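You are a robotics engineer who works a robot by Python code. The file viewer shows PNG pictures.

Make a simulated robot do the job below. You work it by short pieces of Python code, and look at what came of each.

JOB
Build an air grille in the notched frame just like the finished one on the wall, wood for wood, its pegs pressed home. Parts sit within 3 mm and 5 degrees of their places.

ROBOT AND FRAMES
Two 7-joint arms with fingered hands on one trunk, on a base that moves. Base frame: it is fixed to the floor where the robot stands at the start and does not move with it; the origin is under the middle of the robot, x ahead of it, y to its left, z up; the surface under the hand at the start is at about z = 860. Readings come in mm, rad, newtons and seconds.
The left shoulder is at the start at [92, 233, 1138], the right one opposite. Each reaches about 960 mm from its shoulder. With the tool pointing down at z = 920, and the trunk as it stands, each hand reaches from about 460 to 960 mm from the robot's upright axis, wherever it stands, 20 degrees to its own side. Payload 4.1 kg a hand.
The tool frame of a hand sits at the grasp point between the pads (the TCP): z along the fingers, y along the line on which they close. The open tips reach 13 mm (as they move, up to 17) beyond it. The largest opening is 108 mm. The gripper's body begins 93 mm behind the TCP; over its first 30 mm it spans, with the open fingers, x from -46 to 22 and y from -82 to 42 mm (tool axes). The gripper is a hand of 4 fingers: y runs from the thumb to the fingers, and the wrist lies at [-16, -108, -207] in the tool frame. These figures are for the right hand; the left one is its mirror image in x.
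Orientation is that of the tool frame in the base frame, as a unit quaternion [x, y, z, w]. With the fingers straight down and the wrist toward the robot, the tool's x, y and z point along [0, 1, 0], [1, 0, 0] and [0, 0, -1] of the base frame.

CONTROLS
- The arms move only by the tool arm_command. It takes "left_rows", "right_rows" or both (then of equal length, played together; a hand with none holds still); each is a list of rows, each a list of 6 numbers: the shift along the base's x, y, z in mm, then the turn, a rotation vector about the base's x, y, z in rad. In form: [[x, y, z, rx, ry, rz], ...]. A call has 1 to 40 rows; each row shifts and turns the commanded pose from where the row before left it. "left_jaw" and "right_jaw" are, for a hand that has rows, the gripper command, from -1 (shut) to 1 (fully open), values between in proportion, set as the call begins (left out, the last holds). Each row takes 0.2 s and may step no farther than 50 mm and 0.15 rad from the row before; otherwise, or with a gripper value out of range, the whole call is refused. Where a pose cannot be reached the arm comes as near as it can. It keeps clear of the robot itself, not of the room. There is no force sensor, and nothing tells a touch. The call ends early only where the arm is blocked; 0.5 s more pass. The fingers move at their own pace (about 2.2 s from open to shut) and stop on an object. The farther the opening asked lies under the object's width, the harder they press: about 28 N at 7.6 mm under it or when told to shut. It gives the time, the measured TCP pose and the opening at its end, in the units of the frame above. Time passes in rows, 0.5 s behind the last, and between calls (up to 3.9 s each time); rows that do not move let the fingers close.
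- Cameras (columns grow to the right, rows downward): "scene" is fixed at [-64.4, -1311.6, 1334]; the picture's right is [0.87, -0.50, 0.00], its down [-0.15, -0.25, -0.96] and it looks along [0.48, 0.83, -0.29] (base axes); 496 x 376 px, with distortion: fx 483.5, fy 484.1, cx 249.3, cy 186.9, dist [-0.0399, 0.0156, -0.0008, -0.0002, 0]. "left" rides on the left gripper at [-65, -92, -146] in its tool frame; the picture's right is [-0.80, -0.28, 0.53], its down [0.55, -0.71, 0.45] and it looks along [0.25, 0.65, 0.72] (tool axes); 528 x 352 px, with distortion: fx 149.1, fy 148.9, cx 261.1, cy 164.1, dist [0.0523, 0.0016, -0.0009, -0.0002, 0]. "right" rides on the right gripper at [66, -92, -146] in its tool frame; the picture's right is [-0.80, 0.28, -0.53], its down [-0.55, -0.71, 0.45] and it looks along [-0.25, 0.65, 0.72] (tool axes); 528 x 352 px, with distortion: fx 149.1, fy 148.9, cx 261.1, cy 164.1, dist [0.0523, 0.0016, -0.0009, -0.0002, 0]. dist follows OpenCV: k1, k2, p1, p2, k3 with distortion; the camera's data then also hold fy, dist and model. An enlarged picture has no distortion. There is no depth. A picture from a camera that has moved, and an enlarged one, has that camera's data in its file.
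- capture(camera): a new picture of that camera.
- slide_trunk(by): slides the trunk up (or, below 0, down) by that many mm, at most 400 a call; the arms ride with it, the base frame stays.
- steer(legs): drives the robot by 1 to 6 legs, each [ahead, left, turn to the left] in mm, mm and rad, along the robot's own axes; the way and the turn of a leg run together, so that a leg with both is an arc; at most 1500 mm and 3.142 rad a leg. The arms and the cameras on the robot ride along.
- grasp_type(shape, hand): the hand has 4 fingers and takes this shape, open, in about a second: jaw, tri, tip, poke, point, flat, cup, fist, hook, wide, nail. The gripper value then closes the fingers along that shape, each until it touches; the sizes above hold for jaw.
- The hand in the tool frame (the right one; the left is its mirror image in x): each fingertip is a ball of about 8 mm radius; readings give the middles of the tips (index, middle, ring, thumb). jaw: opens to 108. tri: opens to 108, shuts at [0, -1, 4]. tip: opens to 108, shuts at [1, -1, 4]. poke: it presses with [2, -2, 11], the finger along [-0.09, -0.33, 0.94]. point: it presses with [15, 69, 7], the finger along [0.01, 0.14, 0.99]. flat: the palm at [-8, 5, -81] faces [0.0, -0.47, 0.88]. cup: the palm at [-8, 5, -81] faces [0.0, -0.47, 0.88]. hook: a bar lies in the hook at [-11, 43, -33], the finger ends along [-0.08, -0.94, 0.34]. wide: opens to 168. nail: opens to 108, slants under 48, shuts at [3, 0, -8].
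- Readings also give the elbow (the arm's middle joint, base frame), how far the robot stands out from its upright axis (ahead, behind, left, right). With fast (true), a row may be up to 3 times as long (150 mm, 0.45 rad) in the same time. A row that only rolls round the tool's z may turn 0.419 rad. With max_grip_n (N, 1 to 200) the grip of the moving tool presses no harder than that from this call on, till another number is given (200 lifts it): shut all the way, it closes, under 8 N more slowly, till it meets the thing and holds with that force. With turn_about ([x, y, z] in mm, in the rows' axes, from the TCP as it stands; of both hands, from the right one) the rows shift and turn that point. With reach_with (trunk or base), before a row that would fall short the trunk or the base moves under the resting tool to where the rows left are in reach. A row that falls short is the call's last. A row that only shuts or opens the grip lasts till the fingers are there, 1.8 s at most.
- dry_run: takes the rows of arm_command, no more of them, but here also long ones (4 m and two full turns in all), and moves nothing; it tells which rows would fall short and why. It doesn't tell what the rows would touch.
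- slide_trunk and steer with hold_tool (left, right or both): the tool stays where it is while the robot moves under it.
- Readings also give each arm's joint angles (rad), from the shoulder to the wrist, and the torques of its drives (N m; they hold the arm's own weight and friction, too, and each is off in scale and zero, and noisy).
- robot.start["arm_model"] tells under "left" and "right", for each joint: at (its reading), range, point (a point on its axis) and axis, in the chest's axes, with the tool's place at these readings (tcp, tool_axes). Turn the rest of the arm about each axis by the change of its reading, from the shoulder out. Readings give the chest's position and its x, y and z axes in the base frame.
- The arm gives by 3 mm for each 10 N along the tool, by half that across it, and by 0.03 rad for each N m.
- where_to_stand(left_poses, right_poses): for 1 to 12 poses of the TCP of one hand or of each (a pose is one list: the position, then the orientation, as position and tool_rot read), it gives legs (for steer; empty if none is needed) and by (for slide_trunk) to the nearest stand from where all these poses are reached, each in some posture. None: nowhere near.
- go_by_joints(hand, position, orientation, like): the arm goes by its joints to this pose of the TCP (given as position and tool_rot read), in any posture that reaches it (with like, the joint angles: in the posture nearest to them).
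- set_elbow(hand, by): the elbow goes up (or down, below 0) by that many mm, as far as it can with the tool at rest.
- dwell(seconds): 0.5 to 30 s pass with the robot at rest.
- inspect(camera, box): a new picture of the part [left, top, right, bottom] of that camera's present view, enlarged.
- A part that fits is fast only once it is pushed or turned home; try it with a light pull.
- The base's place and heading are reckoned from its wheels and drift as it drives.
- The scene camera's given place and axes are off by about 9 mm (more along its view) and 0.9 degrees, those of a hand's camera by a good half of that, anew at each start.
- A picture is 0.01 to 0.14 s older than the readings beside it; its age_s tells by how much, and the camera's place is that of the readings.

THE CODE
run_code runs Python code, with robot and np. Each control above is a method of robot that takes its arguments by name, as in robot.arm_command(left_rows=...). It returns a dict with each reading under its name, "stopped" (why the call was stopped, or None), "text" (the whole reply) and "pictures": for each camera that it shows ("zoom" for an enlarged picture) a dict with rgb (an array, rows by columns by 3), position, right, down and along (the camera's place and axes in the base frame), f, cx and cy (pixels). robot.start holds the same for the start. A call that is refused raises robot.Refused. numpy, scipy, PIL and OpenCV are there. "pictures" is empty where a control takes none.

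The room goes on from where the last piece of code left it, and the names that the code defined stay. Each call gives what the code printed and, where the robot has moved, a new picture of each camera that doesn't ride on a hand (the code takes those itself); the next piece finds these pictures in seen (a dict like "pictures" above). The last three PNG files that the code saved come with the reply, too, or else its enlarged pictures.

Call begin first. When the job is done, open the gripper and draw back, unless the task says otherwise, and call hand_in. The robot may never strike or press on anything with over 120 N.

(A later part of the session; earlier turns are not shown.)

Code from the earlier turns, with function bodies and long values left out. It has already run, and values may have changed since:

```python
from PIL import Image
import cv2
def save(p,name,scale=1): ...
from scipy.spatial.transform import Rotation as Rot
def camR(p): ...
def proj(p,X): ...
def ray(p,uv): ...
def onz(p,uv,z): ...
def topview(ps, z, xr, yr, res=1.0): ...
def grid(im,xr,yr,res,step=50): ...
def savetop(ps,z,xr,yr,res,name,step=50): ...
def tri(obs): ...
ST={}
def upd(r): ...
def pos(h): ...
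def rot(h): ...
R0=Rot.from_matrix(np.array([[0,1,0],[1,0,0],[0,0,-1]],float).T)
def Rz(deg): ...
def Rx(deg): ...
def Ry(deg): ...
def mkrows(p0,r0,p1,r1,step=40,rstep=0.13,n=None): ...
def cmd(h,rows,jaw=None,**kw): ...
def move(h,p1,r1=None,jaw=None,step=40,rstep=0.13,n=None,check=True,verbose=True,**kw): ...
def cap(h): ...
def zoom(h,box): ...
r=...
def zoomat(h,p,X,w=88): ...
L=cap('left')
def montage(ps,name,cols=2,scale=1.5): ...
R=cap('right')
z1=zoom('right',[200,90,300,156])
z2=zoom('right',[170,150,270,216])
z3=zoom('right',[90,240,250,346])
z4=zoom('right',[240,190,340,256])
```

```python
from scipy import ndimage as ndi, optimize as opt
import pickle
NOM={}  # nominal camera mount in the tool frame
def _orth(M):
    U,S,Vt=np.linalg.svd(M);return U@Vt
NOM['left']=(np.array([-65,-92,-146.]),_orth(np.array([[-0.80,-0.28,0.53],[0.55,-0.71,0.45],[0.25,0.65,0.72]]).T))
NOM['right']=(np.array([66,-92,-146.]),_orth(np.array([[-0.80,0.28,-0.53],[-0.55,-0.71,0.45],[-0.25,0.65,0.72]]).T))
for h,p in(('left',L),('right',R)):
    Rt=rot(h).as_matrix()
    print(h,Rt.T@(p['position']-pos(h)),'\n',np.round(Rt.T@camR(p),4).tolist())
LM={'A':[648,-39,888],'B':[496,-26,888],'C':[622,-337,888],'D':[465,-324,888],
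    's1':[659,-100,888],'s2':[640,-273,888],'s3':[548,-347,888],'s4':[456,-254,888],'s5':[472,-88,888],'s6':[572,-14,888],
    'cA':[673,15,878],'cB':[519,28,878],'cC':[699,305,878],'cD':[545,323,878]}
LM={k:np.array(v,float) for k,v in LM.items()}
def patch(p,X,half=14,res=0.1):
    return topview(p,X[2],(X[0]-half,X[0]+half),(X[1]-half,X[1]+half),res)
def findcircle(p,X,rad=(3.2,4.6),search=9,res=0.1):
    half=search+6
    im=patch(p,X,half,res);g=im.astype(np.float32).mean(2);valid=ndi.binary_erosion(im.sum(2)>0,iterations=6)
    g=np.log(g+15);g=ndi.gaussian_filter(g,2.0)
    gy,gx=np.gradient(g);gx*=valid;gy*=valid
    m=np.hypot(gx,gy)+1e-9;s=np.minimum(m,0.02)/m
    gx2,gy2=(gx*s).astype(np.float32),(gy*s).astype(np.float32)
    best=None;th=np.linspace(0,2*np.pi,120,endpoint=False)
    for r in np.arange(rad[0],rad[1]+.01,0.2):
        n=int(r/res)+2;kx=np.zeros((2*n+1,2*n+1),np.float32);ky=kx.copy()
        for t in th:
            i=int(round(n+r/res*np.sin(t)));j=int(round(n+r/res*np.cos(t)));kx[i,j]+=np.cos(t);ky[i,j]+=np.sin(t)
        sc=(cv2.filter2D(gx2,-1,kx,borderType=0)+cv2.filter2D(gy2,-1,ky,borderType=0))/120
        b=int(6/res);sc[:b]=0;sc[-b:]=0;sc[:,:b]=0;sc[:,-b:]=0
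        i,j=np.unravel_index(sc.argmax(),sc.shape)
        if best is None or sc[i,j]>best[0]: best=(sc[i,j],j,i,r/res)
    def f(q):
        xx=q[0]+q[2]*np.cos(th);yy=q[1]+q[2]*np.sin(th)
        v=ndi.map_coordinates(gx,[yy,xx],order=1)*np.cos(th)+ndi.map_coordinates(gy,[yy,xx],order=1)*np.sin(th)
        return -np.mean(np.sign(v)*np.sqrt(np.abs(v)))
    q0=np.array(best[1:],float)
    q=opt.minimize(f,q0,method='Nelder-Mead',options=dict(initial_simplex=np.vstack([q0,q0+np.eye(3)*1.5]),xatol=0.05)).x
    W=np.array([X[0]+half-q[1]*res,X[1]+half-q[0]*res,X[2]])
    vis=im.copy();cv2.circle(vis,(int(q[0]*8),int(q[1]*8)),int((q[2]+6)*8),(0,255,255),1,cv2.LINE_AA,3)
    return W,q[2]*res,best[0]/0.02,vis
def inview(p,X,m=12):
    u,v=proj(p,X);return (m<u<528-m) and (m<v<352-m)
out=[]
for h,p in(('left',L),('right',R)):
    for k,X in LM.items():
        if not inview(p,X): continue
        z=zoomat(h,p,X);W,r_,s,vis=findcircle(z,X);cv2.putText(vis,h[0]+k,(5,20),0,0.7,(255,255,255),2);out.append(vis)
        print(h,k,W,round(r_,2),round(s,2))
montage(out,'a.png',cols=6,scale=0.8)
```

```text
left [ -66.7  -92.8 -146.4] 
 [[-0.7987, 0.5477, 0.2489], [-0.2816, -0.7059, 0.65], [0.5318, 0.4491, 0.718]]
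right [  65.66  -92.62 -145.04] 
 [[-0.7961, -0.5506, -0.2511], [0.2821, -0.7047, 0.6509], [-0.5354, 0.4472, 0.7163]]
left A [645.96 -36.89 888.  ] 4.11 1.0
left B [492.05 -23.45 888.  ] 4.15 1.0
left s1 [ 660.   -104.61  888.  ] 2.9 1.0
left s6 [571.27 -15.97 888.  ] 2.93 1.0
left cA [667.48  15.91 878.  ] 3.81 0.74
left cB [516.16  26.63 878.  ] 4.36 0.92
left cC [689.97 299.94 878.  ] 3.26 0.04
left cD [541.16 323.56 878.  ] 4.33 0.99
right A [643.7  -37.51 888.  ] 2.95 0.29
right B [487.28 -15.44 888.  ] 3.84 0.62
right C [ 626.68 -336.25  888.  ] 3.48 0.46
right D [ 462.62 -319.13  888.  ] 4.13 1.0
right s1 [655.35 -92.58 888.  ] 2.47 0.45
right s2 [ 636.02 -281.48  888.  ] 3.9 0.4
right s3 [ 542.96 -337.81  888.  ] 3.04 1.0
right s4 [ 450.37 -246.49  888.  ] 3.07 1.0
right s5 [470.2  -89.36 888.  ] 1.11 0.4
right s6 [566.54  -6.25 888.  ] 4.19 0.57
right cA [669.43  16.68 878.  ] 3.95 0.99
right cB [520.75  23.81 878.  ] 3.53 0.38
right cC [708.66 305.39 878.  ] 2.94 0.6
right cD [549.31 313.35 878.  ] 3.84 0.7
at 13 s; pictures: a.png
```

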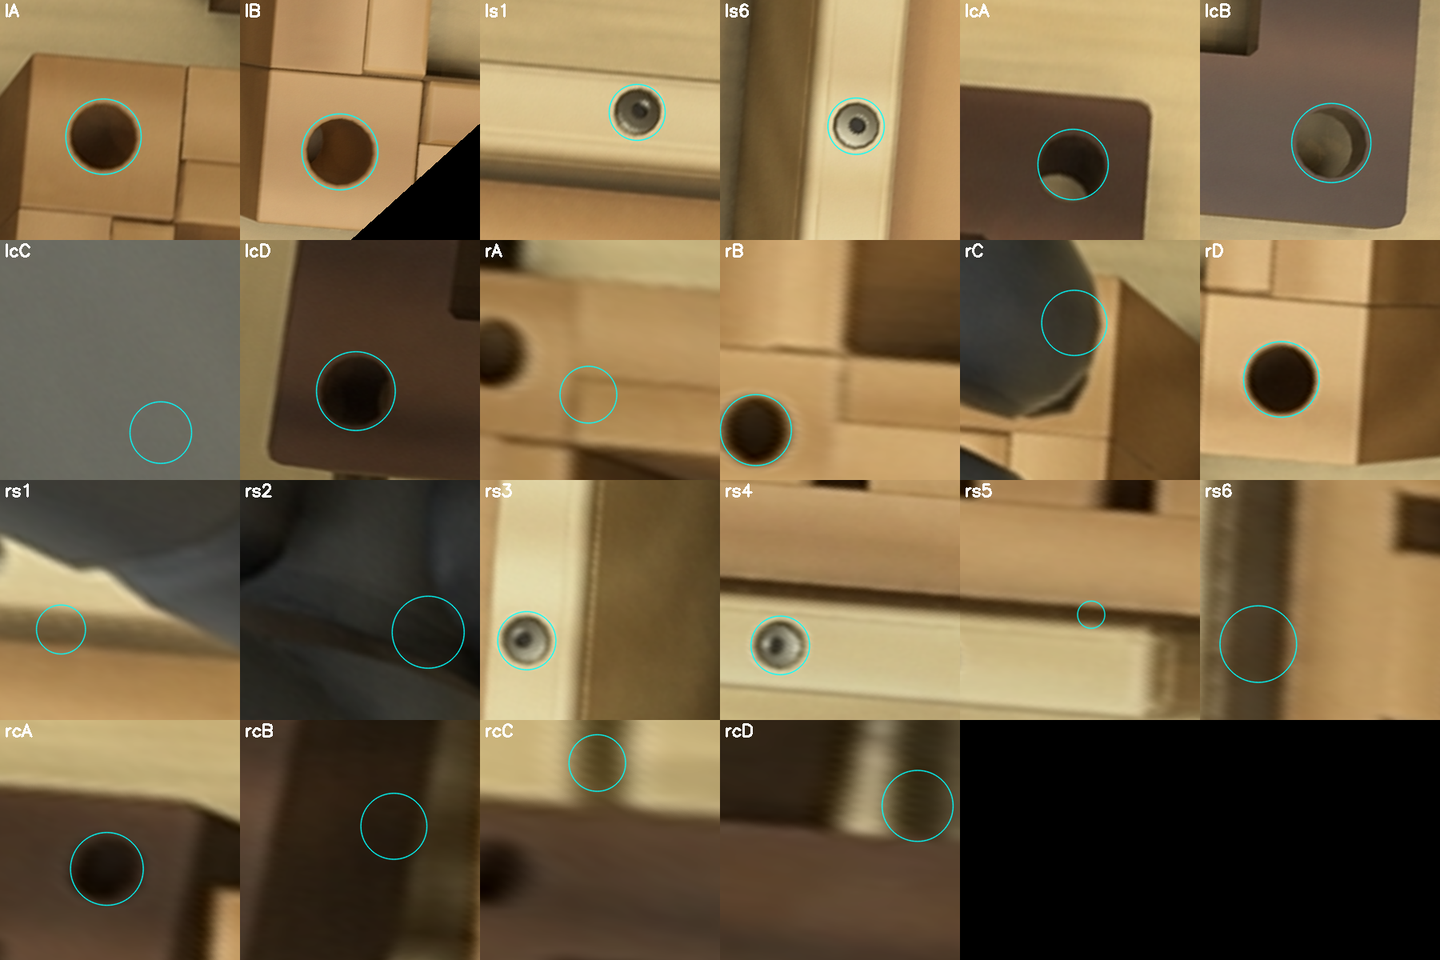

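```python
CAL={'left':np.zeros(7),'right':np.zeros(7)}  # camera-frame shift(3), rotvec(3), focal scale
def fix(p,h,cal=None):
    c=CAL[h] if cal is None else cal
    q=dict(p);Rm=_orth(camR(p));q['position']=p['position']+Rm@c[:3]
    Rn=Rm@Rot.from_rotvec(c[3:6]).as_matrix();q['right'],q['down'],q['along']=Rn.T
    q['f']=p['f']*(1+c[6])
    if 'fy' in p:q['fy']=p['fy']*(1+c[6])
    return q
SHOTS=[]
def shot(h,keys=None,maxd=480):
    r=upd(robot.dwell(seconds=1.0))
    p=cap(h);s=dict(h=h,raw=p,z={},tp=pos(h),tr=rot(h),joints=list(ST[h+'_joint angles']))
    pf=fix(p,h)
    for k,X in LM.items():
        if keys is not None and k not in keys: continue
        if inview(pf,X,8) and np.linalg.norm(X-p['position'])<maxd:
            s['z'][k]=zoomat(h,pf,X)
    SHOTS.append(s)
    print(len(SHOTS)-1,h,'cam in tool',rot(h).inv().apply(p['position']-pos(h)),list(s['z']))
    return s
shot('left');shot('right')
for P,Rr in (([620,30,1020],R0),([620,-60,1050],Rz(-25)*R0),([560,20,1010],Rz(-60)*R0),([560,-40,1060],Rz(-86)*R0),([600,-40,1040],Rz(-30)*Ry(20)*R0),([620,-20,1020],Rx(20)*R0)):
    if move('left',P,Rr) is not None: shot('left')
montage([s['raw'] for s in SHOTS[2:]],'a.png',cols=3,scale=1)
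```

```text
0 left cam in tool [ -66.6  -92.8 -146.3] ['A', 'B', 's1', 's6', 'cA', 'cB', 'cC', 'cD']
1 right cam in tool [  65.66  -92.62 -145.04] ['C', 'D', 's2', 's3', 's4']
left at [ 621.2   27.  1021.4] err [ 1.2 -3.   1.4] rot err deg [0.16 0.16 0.  ] gap 29.1
2 left cam in tool [ -66.01  -94.49 -145.84] ['A', 'B', 's1', 's2', 's5', 's6', 'cA', 'cB', 'cD']
left at [ 619.4  -59.2 1049.6] err [-0.6  0.8 -0.4] rot err deg [0.25 0.03 0.25] gap 29.1
3 left cam in tool [ -66.31  -94.91 -145.6 ] ['A', 'B', 'C', 's1', 's2', 's3', 's5', 's6', 'cA', 'cB']
left at [ 558.3   21.  1009.9] err [-1.7  1.  -0.1] rot err deg [-0.44 -0.12 -0.34] gap 29.1
4 left cam in tool [ -65.4   -92.22 -145.63] ['A', 'B', 'D', 's1', 's2', 's4', 's5', 's6', 'cA', 'cB']
left at [ 561.6  -41.1 1059.2] err [ 1.6 -1.1 -0.8] rot err deg [-0.24  0.22  0.01] gap 29.1
5 left cam in tool [ -65.57  -90.81 -145.18] ['A', 'B', 's1', 's2', 's4', 's5', 's6', 'cA', 'cB']
left at [ 600.   -39.1 1038.3] err [ 0.   0.9 -1.7] rot err deg [0.27 0.16 0.08] gap 29.1
6 left cam in tool [ -67.52  -94.89 -144.49] ['A', 'B', 'C', 'D', 's1', 's2', 's3', 's4', 's5', 's6', 'cA', 'cB']
left at [ 617.4  -20.1 1022.3] err [-2.6 -0.1  2.3] rot err deg [-0.13 -0.2   0.21] gap 29.1
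7 left cam in tool [ -64.64  -93.1  -145.24] ['A', 'B', 's1', 's5', 's6', 'cA', 'cB']
at 31 s; pictures: scene, a.png
```

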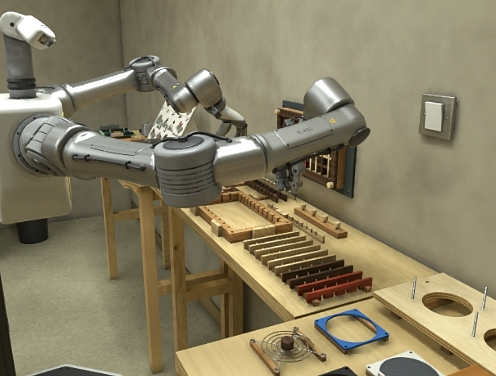

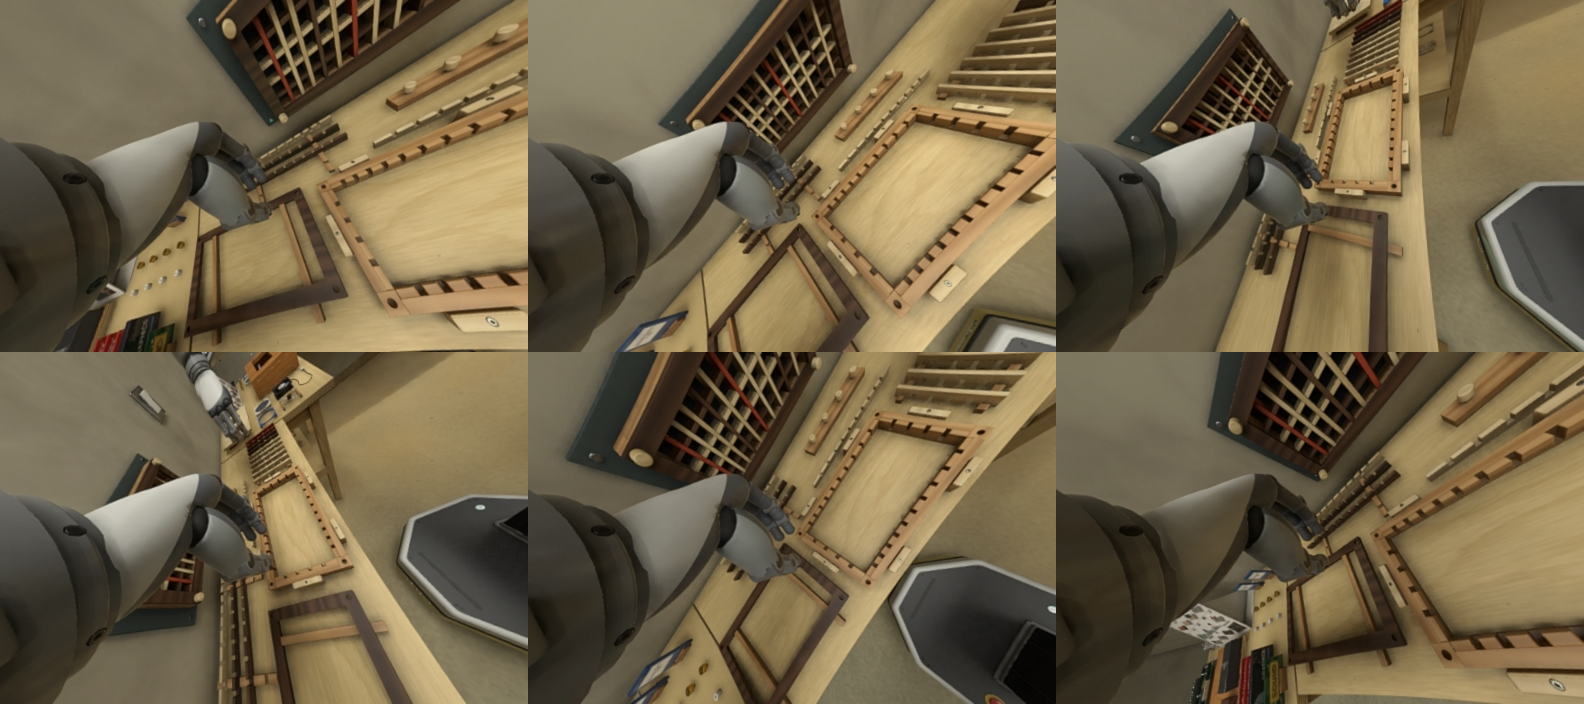

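```python
move('left',[600,-100,1060],Rz(-40)*R0); shot('left')
move('left',[600,230,1060],R0); shot('left')
n0=len(SHOTS)
for P,Rr in (([560,-330,1050],Rz(86)*R0),([560,-200,1020],Rz(86)*R0),([570,-330,1020],Rz(55)*R0),([600,-300,1060],Rz(25)*R0),([620,-330,1030],R0),([620,-200,1030],R0),([590,-300,1040],Rz(30)*Ry(20)*R0),([600,-300,1020],Rz(10)*Rx(-20)*R0),([600,-120,1050],Rz(40)*R0)):
    if move('right',P,Rr) is not None: shot('right')
montage([s['raw'] for s in SHOTS[n0:]],'a.png',cols=3,scale=1)
```

```text
left at [ 601.1  -97.7 1061.1] err [1.1 2.3 1.1] rot err deg [ 0.66 -0.07 -0.46] gap 29.1
8 left cam in tool [ -67.45  -91.29 -146.07] ['A', 'B', 'C', 'D', 's1', 's2', 's3', 's4', 's5', 's6', 'cA', 'cB']
left at [ 596.2  228.5 1059.6] err [-3.8 -1.5 -0.4] rot err deg [-0.24 -0.24  0.  ] gap 29.1
9 left cam in tool [ -65.21  -93.78 -145.25] ['A', 's1', 's6', 'cA', 'cB', 'cC', 'cD']
right at [ 558.7 -329.7 1054.2] err [-1.3  0.3  4.2] rot err deg [ 0.11 -0.   -0.01] gap 27.5
10 right cam in tool [  64.84  -89.96 -145.24] ['C', 'D', 's1', 's2', 's3', 's4', 's5']
right at [ 558.8 -199.8 1019. ] err [-1.2  0.2 -1. ] rot err deg [-0.13 -0.34 -0.01] gap 27.5
11 right cam in tool [  65.34  -90.82 -145.54] ['A', 'B', 'C', 'D', 's1', 's2', 's4', 's5', 's6', 'cA', 'cB']
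right at [ 571.1 -329.1 1018.3] err [ 1.1  0.9 -1.7] rot err deg [-0.18  0.18  0.09] gap 27.5
12 right cam in tool [  65.77  -92.81 -144.65] ['A', 'B', 'C', 'D', 's1', 's2', 's3', 's4', 's5', 's6']
right at [ 600.  -302.3 1059.9] err [ 0.  -2.3 -0.1] rot err deg [ 0.29 -0.18  0.32] gap 27.5
13 right cam in tool [  66.77  -90.19 -144.34] ['A', 'B', 'C', 'D', 's1', 's2', 's3', 's4', 's5', 's6', 'cA', 'cB']
NOT MOVED right hand would fall short: row 1, 2, 3, 4 (row 1: joint 3, 7 at its end (1 is at the shoulder); short by 10.0 mm and 0.122 rad; another posture of the arm reaches the last pose; with reach_with the robot looks for a place from which the rows are in reach)
right fingertips at the last pose, as now bent (base frame): [[641.0, -321.0, 1027.0], [641.0, -339.0, 1027.0], [642.0, -356.0, 1032.0], [598.0, -329.0, 1028.0]]
NOT MOVED right hand would fall short: row 1, 2, 3, 4 (row 1: joint 3, 7 at its end (1 is at the shoulder); short by 28.0 mm and 0.122 rad; another posture of the arm reaches the last pose; with reach_with the robot looks for a place from which the rows are in reach)
right fingertips at the last pose, as now bent (base frame): [[641.0, -191.0, 1027.0], [641.0, -209.0, 1027.0], [642.0, -226.0, 1032.0], [598.0, -199.0, 1028.0]]
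right at [ 589.2 -298.3 1040.7] err [-0.8  1.7  0.7] rot err deg [-0.39 -0.05 -0.15] gap 27.5
14 right cam in tool [  65.4   -91.2  -145.85] ['A', 'B', 'C', 'D', 's1', 's2', 's3', 's4', 's5', 's6', 'cA', 'cB']
NOT MOVED right hand would fall short: row 2, 3, 4, 5 (row 2: joint 3, 7 at its end (1 is at the shoulder); short by 4.0 mm and 0.105 rad; another posture of the arm reaches the last pose; with reach_with the robot looks for a place from which the rows are in reach)
right fingertips at the last pose, as now bent (base frame): [[620.0, -290.0, 1015.0], [623.0, -307.0, 1021.0], [626.0, -321.0, 1030.0], [579.0, -306.0, 1019.0]]
right at [ 600.5 -122.4 1048.4] err [ 0.5 -2.4 -1.6] rot err deg [-0.21  0.1   0.1 ] gap 27.5
15 right cam in tool [  66.49  -89.78 -146.09] ['A', 'B', 'C', 's1', 's2', 's5', 's6', 'cA', 'cB']
at 55 s; pictures: scene, a.png
```

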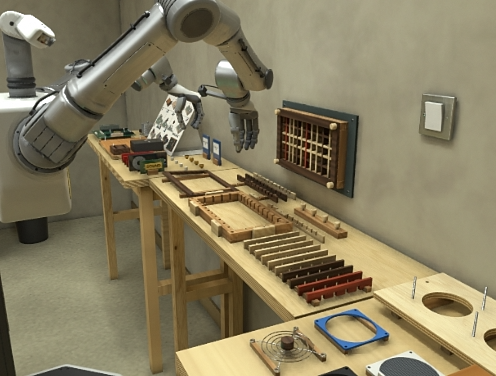

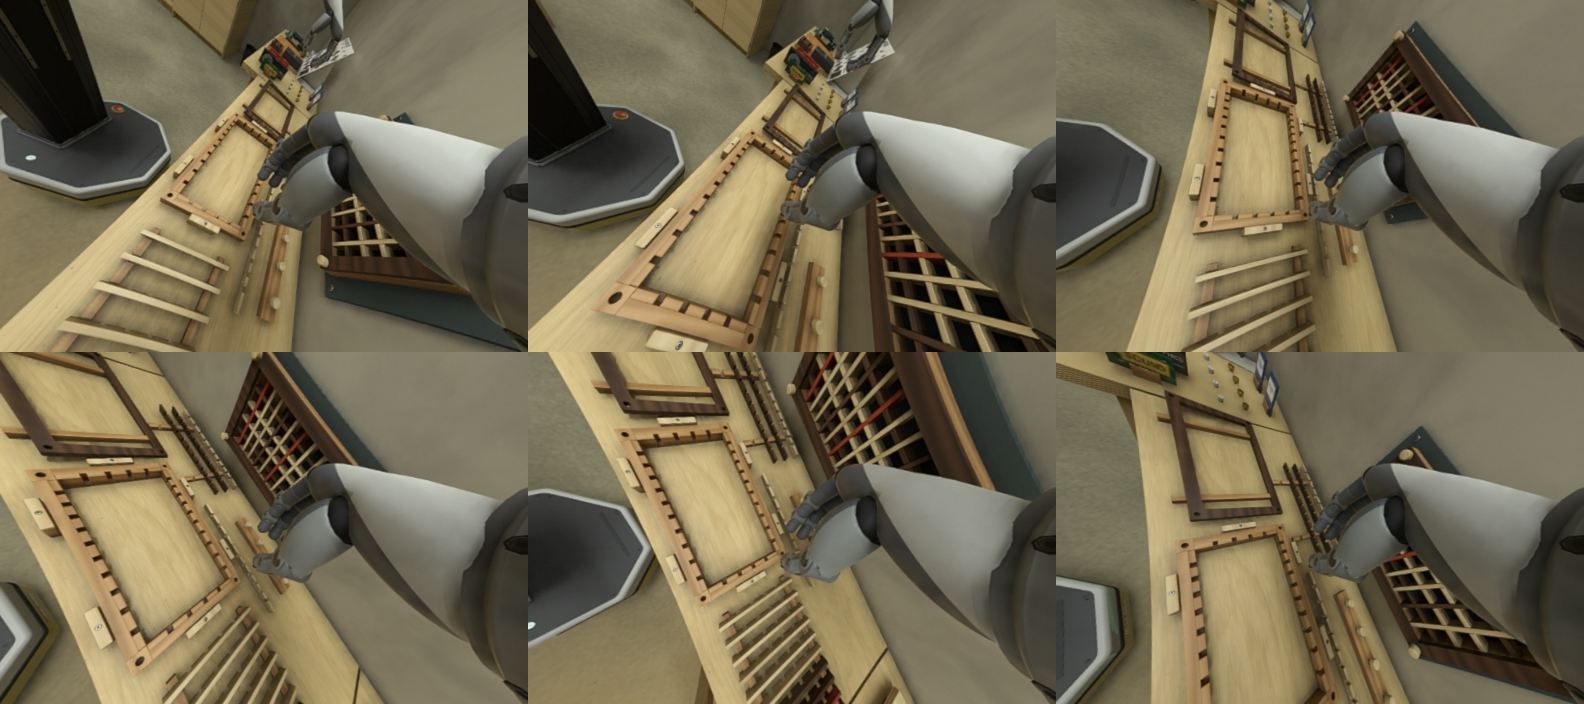

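```python
LM.update({'A':np.array([646,-37,888.]),'B':np.array([492,-23.5,888.]),'s1':np.array([660,-104.6,888.]),'s6':np.array([571,-16,888.]),'cA':np.array([667.5,16,878.]),'cB':np.array([516,26.6,878.]),'cD':np.array([541,323.5,878.])})
def camp(s,p):
    q=fix(p,s['h'])
    if 'd' in s:
        q['position']=q['position']+s['d'][:3]
        q['right'],q['down'],q['along']=(Rot.from_rotvec(s['d'][3:]).as_matrix()@camR(q)).T
    return q
def radr(k): return (2.7,3.3) if k[0]=='s' else (3.7,4.5)
def detect(s,search=9,thr=0.8):
    s['obs']={}
    for k,z in s['z'].items():
        q=camp(s,z);W,r_,sc,vis=findcircle(q,LM[k],radr(k),search)
        lo,hi=radr(k)
        if sc>thr and lo-0.3<r_<hi+0.3: s['obs'][k]=proj(q,W)
def BA(shots,sp=0.8,sr=0.002,spx=0.5,verbose=True):
    keys=[k for k in LM if sum(k in s['obs'] for s in shots)>=2]
    n=len(shots)
    x0=np.r_[CAL['left'],CAL['right'],np.concatenate([LM[k] for k in keys]),np.concatenate([s.get('d',np.zeros(6)) for s in shots])]
    def unpack(x): return {'left':x[:7],'right':x[7:14]},dict(zip(keys,x[14:14+3*len(keys)].reshape(-1,3))),x[14+3*len(keys):].reshape(-1,6)
    def res(x,det=False):
        c,lm,d=unpack(x);out=[];info=[]
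        for i,s in enumerate(shots):
            p=s['raw'];cc=c[s['h']];Rm=s.setdefault('Rm',_orth(camR(p)))
            C=p['position']+Rm@cc[:3]+d[i,:3];Rn=Rot.from_rotvec(d[i,3:]).as_matrix()@Rm@Rot.from_rotvec(cc[3:6]).as_matrix()
            for k,uv in s['obs'].items():
                if k not in lm: continue
                z=s['z'][k];v=(lm[k]-C)@Rn
                e=v[:2]/v[2]*z['f']*(1+cc[6])+[z['cx'],z['cy']]-uv
                out.append(e/spx);info.append((i,k,e))
        if det: return info
        for h in c: out.append(c[h]/np.array([5,5,5,.01,.01,.01,.01]))
        out.append((d/np.array([sp]*3+[sr]*3)).ravel())
        return np.concatenate(out)
    sol=opt.least_squares(res,x0,loss='soft_l1',f_scale=2.0,x_scale='jac',max_nfev=60)
    c,lm,d=unpack(sol.x)
    for h in c: CAL[h]=c[h].copy()
    for k in lm: LM[k]=lm[k].copy()
    for s,dd in zip(shots,d): s['d']=dd.copy()
    info=res(sol.x,True);e=np.array([np.linalg.norm(i[2]) for i in info])
    if verbose:
        print('n',len(e),'median px',np.median(e),'big',[(i[0],i[1],round(float(np.linalg.norm(i[2])),1)) for i in info if np.linalg.norm(i[2])>1.5])
        for h in c: print(h,c[h][:3],np.degrees(c[h][3:6]),round(c[h][6],5))
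        for k in lm: print(k,lm[k])
    return info
for s in SHOTS: detect(s); print(s['h'],list(s['obs']))
info=BA(SHOTS)
```

```text
left ['A', 'B', 's1', 's6', 'cB', 'cD']
right ['D', 's3', 's4']
left ['A', 'B', 's1', 's2', 's5', 's6', 'cD']
left ['A', 'B', 'C', 's1', 's2', 's3', 's5', 's6']
left ['B', 'D', 's1', 's5', 's6']
left []
left ['A', 'B', 'C', 'D', 's1', 's2', 's3', 's4', 's5', 's6', 'cB']
left ['A', 'B', 's1', 's5', 's6', 'cA', 'cB']
left ['A', 'C', 'D', 's1', 's2', 's3', 's5', 's6', 'cB']
left ['A', 's1', 's6', 'cC']
right ['C', 'D', 's3', 's4']
right ['B', 'C', 'D', 's2', 's4']
right ['A', 'B', 'C', 'D', 's3', 's4', 's5']
right ['A', 'B', 'C', 'D', 's1', 's2', 's3', 's4', 's5', 's6', 'cA', 'cB']
right ['A', 'B', 'C', 'D', 's1', 's2', 's3', 's4', 's5', 's6', 'cA', 'cB']
right ['A', 'B', 'C', 's1', 's5', 's6', 'cA', 'cB']
n 107 median px 0.16398523665931722 big []
left [-1.01 -0.76 -7.96] [-0.38  0.28 -0.22] 0.00041
right [-2.68  4.23  1.15] [-0.01 -0.37  0.2 ] 0.00154
A [642.03 -41.15 887.78]
B [484.65 -28.45 887.64]
C [ 617.91 -337.85  887.96]
D [ 460.59 -325.22  887.66]
s1 [ 653.53 -106.22  894.  ]
s2 [ 639.78 -275.47  894.22]
s3 [ 537.9  -348.26  893.94]
s4 [ 449.  -260.1  893.8]
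s5 [462.73 -90.79 893.84]
s6 [564.64 -18.1  893.88]
cA [666.6   12.19 871.28]
cB [509.2   24.27 883.76]
cD [533.41 322.86 881.69]
at 55 s; pictures: none, as the robot has not moved
```

```python
LM['cA']=np.array([666.6,11.7,883.]);LM['cC']=np.array([690.8,310.3,882.])
for s in SHOTS: detect(s,search=3 if len(s['obs'])>=3 else 6,thr=0.7); print(s['h'],list(s['obs']))
info=BA(SHOTS,spx=0.25)
for i,s in enumerate(SHOTS):
    p=s['raw'];off=np.array([-65.8,-92,-145.5]) if s['h']=='left' else np.array([65.8,-92,-145.5])
    print(i,s['h'],len(s['obs']),'d',s['d'][:3],np.degrees(s['d'][3:]),'tool-based minus cam',s['tp']+s['tr'].apply(off)-p['position'])
```

```text
left ['A', 'B', 's1', 's6', 'cB', 'cD']
right ['D', 's3', 's4']
left ['A', 'B', 's1', 's2', 's5', 's6', 'cB', 'cD']
left ['A', 'B', 'C', 's1', 's2', 's3', 's5', 's6', 'cB']
left ['A', 'B', 'D', 's1', 's2', 's4', 's5', 's6', 'cB']
left ['A', 'B', 's4', 's5', 's6', 'cA', 'cB']
left ['A', 'B', 'C', 'D', 's1', 's2', 's3', 's4', 's5', 's6', 'cB']
left ['A', 'B', 's1', 's5', 's6', 'cB']
left ['A', 'B', 'C', 'D', 's1', 's2', 's3', 's4', 's5', 's6', 'cB']
left ['A', 's1', 's6']
right ['C', 'D', 's3', 's4', 's5']
right ['B', 'C', 'D', 's1', 's2', 's4', 's5', 's6', 'cB']
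right ['A', 'B', 'C', 'D', 's1', 's2', 's3', 's4', 's5', 's6']
right ['A', 'B', 'C', 'D', 's1', 's2', 's3', 's4', 's5', 's6', 'cB']
right ['A', 'B', 'C', 'D', 's1', 's2', 's3', 's4', 's5', 's6', 'cB']
right ['A', 'B', 'C', 's1', 's2', 's5', 's6', 'cB']
n 126 median px 0.1568997957706525 big [(4, 'A', 1.7)]
left [-0.68 -1.38 -8.49] [-0.42  0.29 -0.21] 0.00043
right [-2.37  4.39  0.91] [-0.01 -0.4   0.2 ] 0.00085
A [641.62 -41.75 888.34]
B [484.39 -29.11 888.25]
C [ 617.68 -338.23  888.46]
D [ 460.48 -325.62  888.33]
s1 [ 653.11 -106.76  894.62]
s2 [ 639.48 -275.9   894.69]
s3 [ 537.73 -348.63  894.54]
s4 [ 448.88 -260.58  894.53]
s5 [462.52 -91.43 894.49]
s6 [564.31 -18.76 894.49]
cB [508.86  23.6  884.32]
cD [533.09 322.36 882.  ]
0 left 6 d [-0.92  0.1  -0.09] [ 0.07 -0.01 -0.05] tool-based minus cam [ 0.8  0.8 -0.8]
1 right 3 d [-0.53  0.56  0.05] [0.08 0.02 0.03] tool-based minus cam [-0.1   0.63  0.46]
2 left 8 d [ 0.45 -0.02  0.1 ] [-0.04 -0.03  0.03] tool-based minus cam [ 2.49  0.21 -0.34]
3 left 9 d [ 0.85 -0.66  0.15] [-0.   -0.03  0.01] tool-based minus cam [ 2.86 -0.75 -0.1 ]
4 left 9 d [-0.39 -0.53 -0.29] [-0.05 -0.05 -0.02] tool-based minus cam [-0.24 -0.39 -0.13]
5 left 7 d [-0.54  0.94  0.55] [ 0.09 -0.04 -0.05] tool-based minus cam [-0.32  1.17  0.32]
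6 left 11 d [1.25 0.49 0.65] [0.   0.03 0.08] tool-based minus cam [ 3.51 -0.05 -0.05]
7 left 6 d [-0.06  0.24 -0.22] [ 0.01 -0.03 -0.01] tool-based minus cam [ 1.11 -1.18 -0.15]
8 left 11 d [-0.25  1.02 -0.64] [0.02 0.08 0.04] tool-based minus cam [ 0.52  1.73 -0.55]
9 left 3 d [ 0.39 -0.41 -0.13] [-0.04 -0.   -0.02] tool-based minus cam [ 1.78 -0.59  0.26]
10 right 5 d [-0.75 -0.88 -0.47] [-0.08  0.06 -0.03] tool-based minus cam [-1.1  -1.97  0.26]
11 right 9 d [ 0.28 -0.03 -0.41] [ 0.02 -0.04 -0.01] tool-based minus cam [-0.54 -1.15 -0.04]
12 right 10 d [0.47 0.52 0.87] [0.   0.07 0.02] tool-based minus cam [0.44 0.69 0.85]
13 right 11 d [ 0.4  -0.13  0.76] [-0.01 -0.08 -0.01] tool-based minus cam [-1.22 -1.66  1.15]
14 right 11 d [-0.16 -0.32 -1.02] [-0.09 -0.01  0.01] tool-based minus cam [-0.96 -0.09 -0.05]
15 right 8 d [-0.33 -0.82  0.17] [0.01 0.04 0.02] tool-based minus cam [-1.26 -1.96 -0.59]
at 55 s; pictures: none, as the robot has not moved
```

```python
O=np.mean([LM[k] for k in 'ABCD'],0);ZT=O[2];O[2]=0
v=(LM['A']-LM['C']+LM['B']-LM['D']);ANG=-np.degrees(np.arctan2(v[0],v[1]));print(O,ZT,ANG)
RF=Rz(ANG)
def F2B(X): return RF.apply(np.asarray(X,float).reshape(-1,3)).reshape(np.shape(X))+O
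def B2F(X): return RF.inv().apply((np.asarray(X,float)-O).reshape(-1,3)).reshape(np.shape(X))
def toF(p):
    q=dict(p);q['position']=B2F(p['position']);q['right'],q['down'],q['along']=(RF.inv().as_matrix()@camR(p)).T;return q
for k in LM: print(k,B2F(LM[k]))
FIXED=['A','B','C','D','s1','s2','s3','s4','s5','s6']
def solvepose(s,sp=0.6,sr=0.001,spx=0.25):
    d0=np.zeros(6)
    def res(d):
        s['d']=d;out=[d/np.array([sp]*3+[sr]*3)]
        for k,uv in s['obs'].items():
            out.append((proj(camp(s,s['z'][k]),LM[k])-uv)/spx)
        return np.concatenate(out)
    sol=opt.least_squares(res,d0,loss='soft_l1',f_scale=2.0,x_scale=[1,1,1,.002,.002,.002]);r=res(sol.x)
    return r[6:].reshape(-1,2)*spx
OCC={}
def loc(h,keys=None,maxn=6,maxd=520,dwell=0.6,verbose=True):
    if dwell: upd(robot.dwell(seconds=dwell))
    p=cap(h);s=dict(h=h,raw=p,z={},tp=pos(h),tr=rot(h),joints=list(ST[h+'_joint angles']),obs={})
    pf=fix(p,h)
    ks=[k for k in (FIXED if keys is None else keys) if inview(pf,LM[k],6) and np.linalg.norm(LM[k]-p['position'])<maxd]
    def blocked(k):
        u,v=proj(pf,LM[k]); u=u if h=='right' else 522-u
        return u>300 and 115<v<225 or u>370 and v>115
    ks=sorted([k for k in ks if not blocked(k)],key=lambda k:np.linalg.norm(LM[k]-p['position']))
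    for k in ks:
        if len(s['obs'])>=maxn: break
        z=s['z'][k]=zoomat(h,pf,LM[k]);q=camp(s,z)
        W,r_,sc,vis=findcircle(q,LM[k],radr(k),4.5);lo,hi=radr(k)
        if sc>0.75 and lo-0.3<r_<hi+0.3: s['obs'][k]=proj(q,W)
    e=solvepose(s)
    if verbose: print('loc',h,list(s['obs']),'d',s['d'][:3],np.degrees(s['d'][3:]),'res px',np.linalg.norm(e,axis=1))
    s['F']=toF(camp(s,p));s['T']=[]
    return s
def tiles(s,xr,yr,z,w=132):
    X,Y=np.meshgrid(np.arange(xr[0],xr[1]+1,4.),np.arange(yr[0],yr[1]+1,4.))
    uv=proj(s['F'],np.stack([X,Y,np.full_like(X,z)],-1)).reshape(-1,2)
    uv=uv[(uv[:,0]>1)&(uv[:,0]<527)&(uv[:,1]>1)&(uv[:,1]<351)]
    hh=w*352/528;out=[]
    if len(uv)==0: return out
    sx,sy=w*0.88,hh*0.85;o=uv.min(0)
    cells=sorted(set(map(tuple,np.floor((uv-o)/[sx,sy]).astype(int))))
    for i,j in cells:
        cu,cv=o[0]+(i+.5)*sx,o[1]+(j+.5)*sy
        l=np.clip(cu-w/2,0,528-w);t=np.clip(cv-hh/2,0,352-hh)
        out.append(toF(camp(s,zoom(s['h'],[l,t,l+w,t+hh]))))
    s['T']+=out
    return out
def zF(s,X,w=88):
    q=toF(camp(s,zoomat(s['h'],s['F'],X,w)));s['T'].append(q);return q
sR=loc('right');tiles(sR,(-100,260),(-160,370),885);print(len(sR['T']))
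savetop([sR['F']]+sR['T'],ZT,(-110,270),(-180,380),0.35,'a.png',20)
```

```text
[ 551.04 -183.68    0.  ] 888.3457933634074 -4.614215355022528
A [ 78.87 148.76 888.34]
B [-78.87 148.7  888.25]
C [  78.85 -148.69  888.46]
D [ -78.85 -148.77  888.33]
s1 [ 95.55  84.88 894.62]
s2 [ 95.57 -84.81 894.69]
s3 [   0.   -165.49  894.54]
s4 [-95.64 -84.87 894.53]
s5 [-95.65  84.82 894.49]
s6 [ -0.04 165.45 894.49]
cA [ 99.47 204.04 883.  ]
cB [-58.72 203.21 884.32]
cC [ 99.57 503.62 882.  ]
cD [-58.61 502.95 882.  ]
loc right ['s5', 'B', 's6', 's1', 'A', 's2'] d [-0.54 -0.56  0.07] [-0.02  0.01  0.01] res px [0.16 0.17 0.25 0.05 0.17 0.08]
9
at 55 s; pictures: scene, a.png
```

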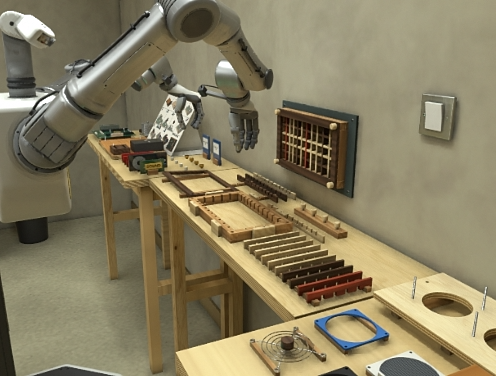

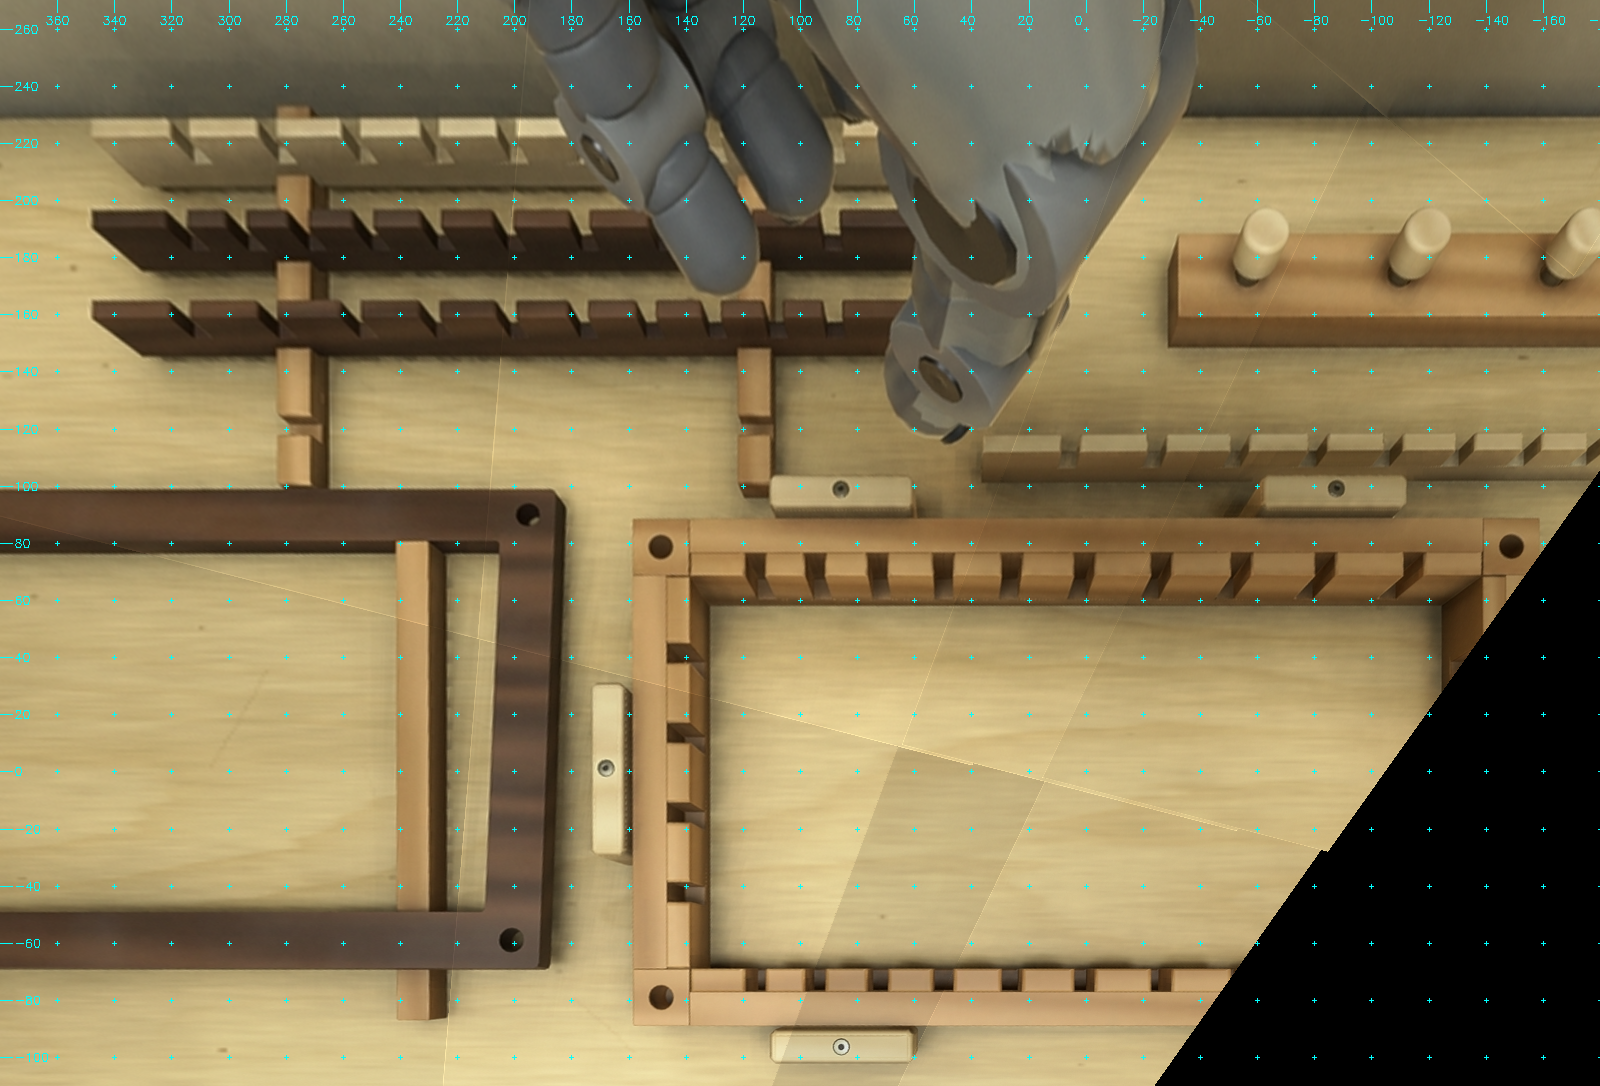

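```python
def RH(yaw=0,lean=0,pitch=0):
    # yaw in frame coords; lean>0: hand leans to thumb side
    return RF*Rz(yaw)*Ry(-lean)*Rx(pitch)*R0
def moveF(h,P,Rr=None,**kw): return move(h,F2B(np.array(P,float)),Rr,**kw)
def planeview(ps,Oc,e_right,e_up,ur,vr,res):
    us=np.arange(ur[0],ur[1],res);vs=np.arange(vr[1],vr[0],-res)
    U,V=np.meshgrid(us,vs);P=np.asarray(Oc,float)+U[...,None]*np.asarray(e_right,float)+V[...,None]*np.asarray(e_up,float)
    out=np.zeros(U.shape+(3,),np.uint8)
    if isinstance(ps,dict): ps=[ps]
    for p in ps:
        uv=np.nan_to_num(proj(p,P),nan=-1e4).astype(np.float32);h,w=p['rgb'].shape[:2]
        m=(uv[...,0]>=3)&(uv[...,0]<=w-4)&(uv[...,1]>=3)&(uv[...,1]<=h-4)
        im=cv2.remap(p['rgb'],uv[...,0],uv[...,1],cv2.INTER_CUBIC);out[m]=im[m]
    return out
def pgrid(im,ur,vr,res,step=10,lab=2):
    im=im.copy()
    for u in np.arange(np.ceil(ur[0]/step)*step,ur[1],step):
        i=int(round((u-ur[0])/res))
        if round(u/step)%lab==0: cv2.putText(im,str(int(u)),(i-10,12),0,0.38,(0,255,255),1)
        for v in np.arange(np.ceil(vr[0]/step)*step,vr[1],step):
            j=int(round((vr[1]-v)/res));cv2.drawMarker(im,(i,j),(0,255,255),0,3,1)
    for v in np.arange(np.ceil(vr[0]/step)*step,vr[1],step):
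        j=int(round((vr[1]-v)/res))
        if round(v/step)%lab==0: cv2.putText(im,str(int(v)),(1,j+4),0,0.38,(0,255,255),1)
    return im
moveF('right',[20,-30,960],RH(90))
moveF('left',[0,250,1030],RH(0),jaw=-0.65)
upd(robot.dwell(seconds=1))
ims=[]
for shape in ('jaw','tri','tip','nail'):
    upd(robot.grasp_type(shape=shape,hand='left'));r=cmd('left',[[0]*6],jaw=-0.65);r=cmd('left',[[0]*6]*3)
    print(shape,r['left_finger_gap'],r['left_fingertips'])
    p=fix(cap('right'),'right');z=fix(zoomat('right',p,pos('left')+[0,0,50],130),'right')
    M=rot('left').as_matrix()
    ims.append(pgrid(planeview([p,z],pos('left')-8*M[:,0],M[:,1],-M[:,2],(-90,90),(-25,160),0.4),(-90,90),(-25,160),0.4))
montage(ims,'a.png',cols=2,scale=1.3);save(p,'b.png',2)
```

```text
right at [ 569.  -212.5  961.8] err [0.44 2.69 1.8 ] rot err deg [ 0.34 -0.01  0.03] gap 27.5
left at [ 573.9   64.8 1030.2] err [ 2.75 -0.71  0.2 ] rot err deg [ 0.32 -0.01  0.32] gap 20.2
jaw 20.0 [[-9.2, 16.7, 4.4], [9.6, 17.4, 4.1], [26.9, 18.2, 0.4], [0.8, -18.0, 3.0]]
tri 17.5 [[-7.9, 16.8, 4.6], [8.8, 16.5, 4.2], [27.1, -8.1, -60.0], [0.5, -17.6, 3.6]]
tip 18.5 [[-0.1, 15.7, 4.5], [8.7, -4.0, -51.4], [27.1, -8.1, -60.0], [1.2, -18.4, 3.7]]
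nail 19.8 [[-2.1, 17.6, -8.4], [8.7, -4.0, -51.4], [26.8, -7.4, -58.5], [-0.6, -17.9, -9.0]]
at 76 s; pictures: scene, a.png, b.png
```

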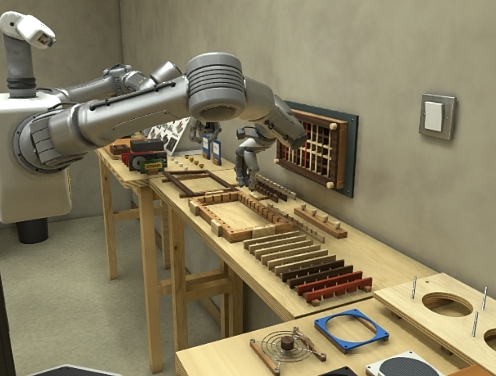

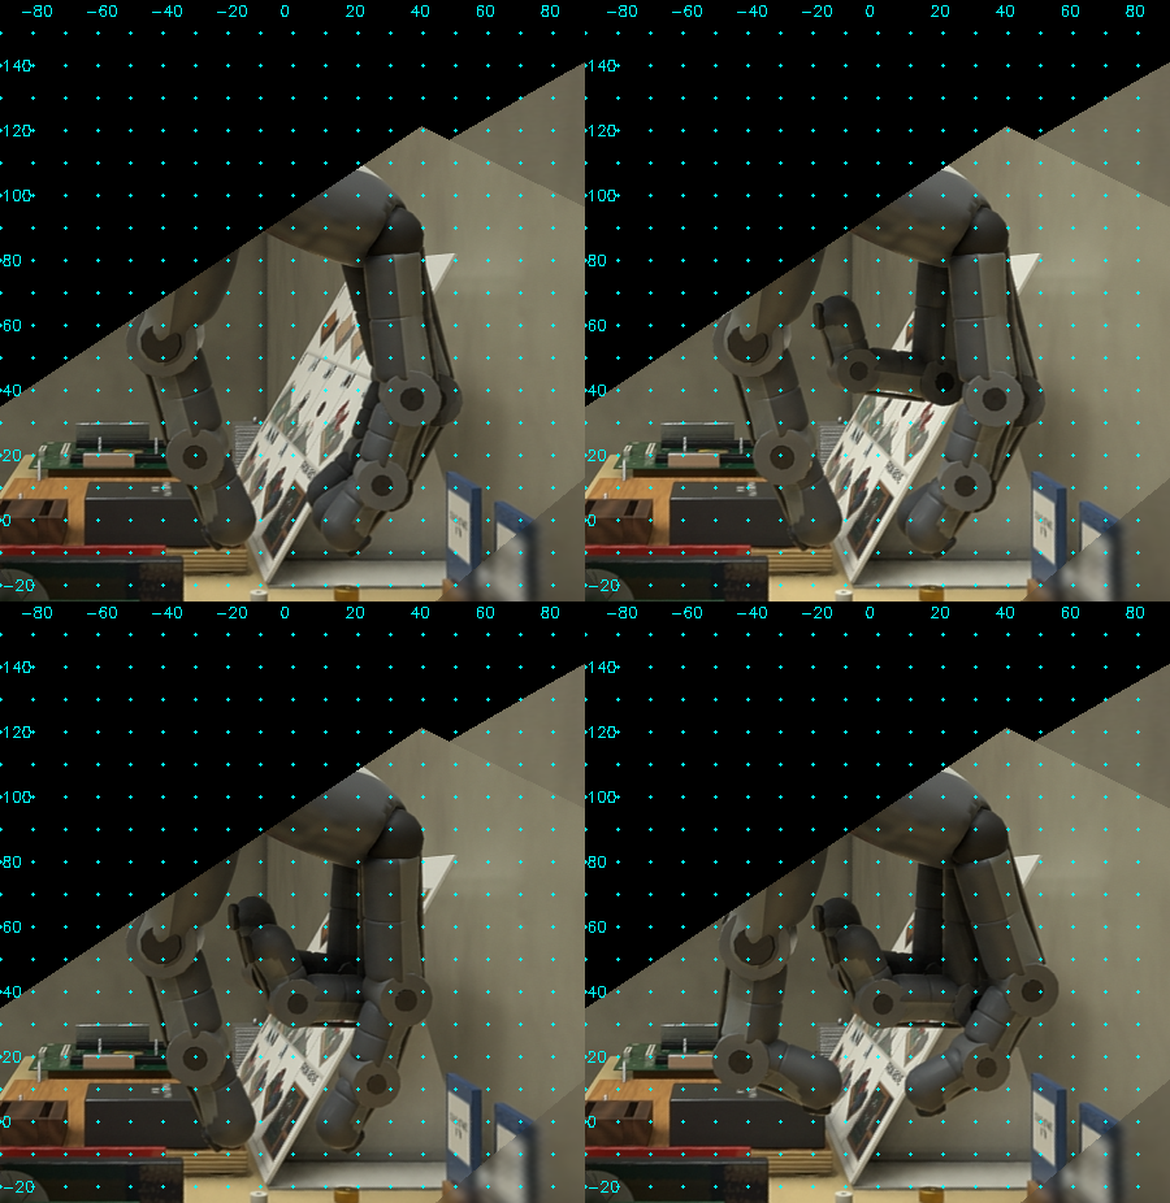

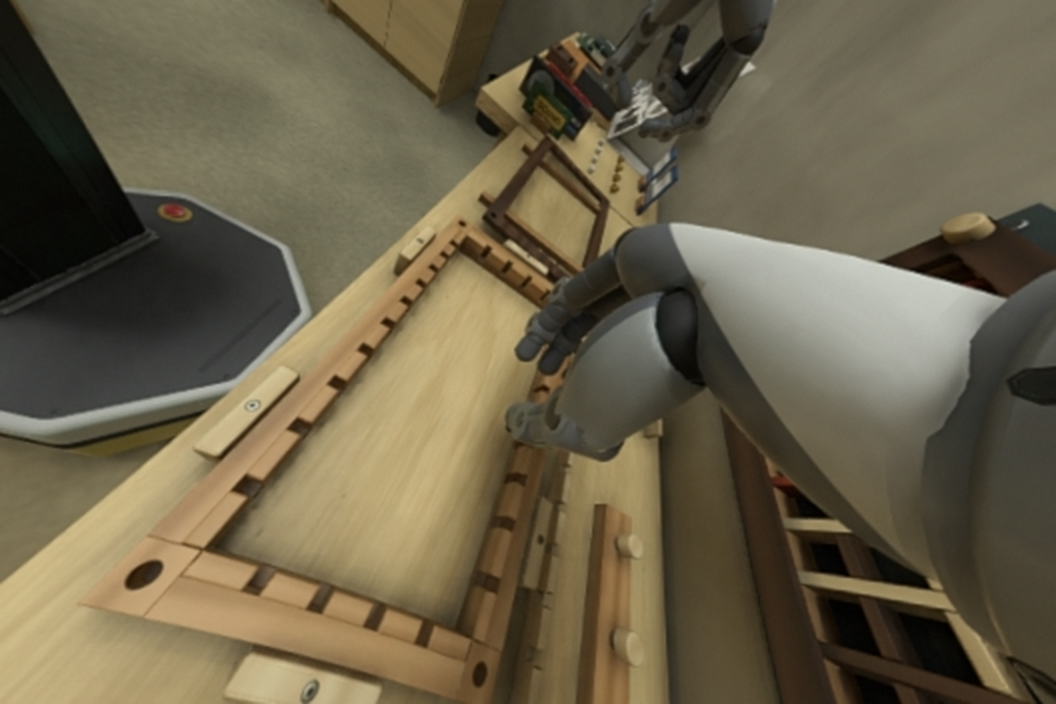

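```python
upd(robot.grasp_type(shape='jaw',hand='left'))
moveF('left',[130,400,1010],RH(-20),jaw=-0.7)
LM['cB']=F2B([-58.72,203.21,884.32])
sL=loc('left',keys=FIXED+['cB']);tiles(sL,(-100,260),(30,520),880);print(len(sL['T']))
sR=loc('right');tiles(sR,(-100,260),(-170,170),885);print(len(sR['T']))
savetop([sL['F']]+sL['T'],884,(-110,290),(0,560),0.35,'a.png',20)
savetop([sR['F']]+sR['T'],ZT,(-110,270),(-280,200),0.35,'b.png',20)
```

```text
left at [ 712.8  202.3 1011. ] err [ 0.   -2.27  1.  ] rot err deg [-0.25 -0.03 -0.14] gap 18.0
loc left ['A', 's1'] d [-0.55  0.02  0.18] [-0.01  0.01 -0.1 ] res px [0.17 0.18]
12
loc right ['s4', 's3', 'D', 'C', 's2', 's5'] d [ 0.    0.85 -0.36] [-0.07 -0.1  -0.02] res px [0.19 0.5  0.21 0.41 0.11 0.32]
11
at 80 s; pictures: scene, a.png, b.png
```

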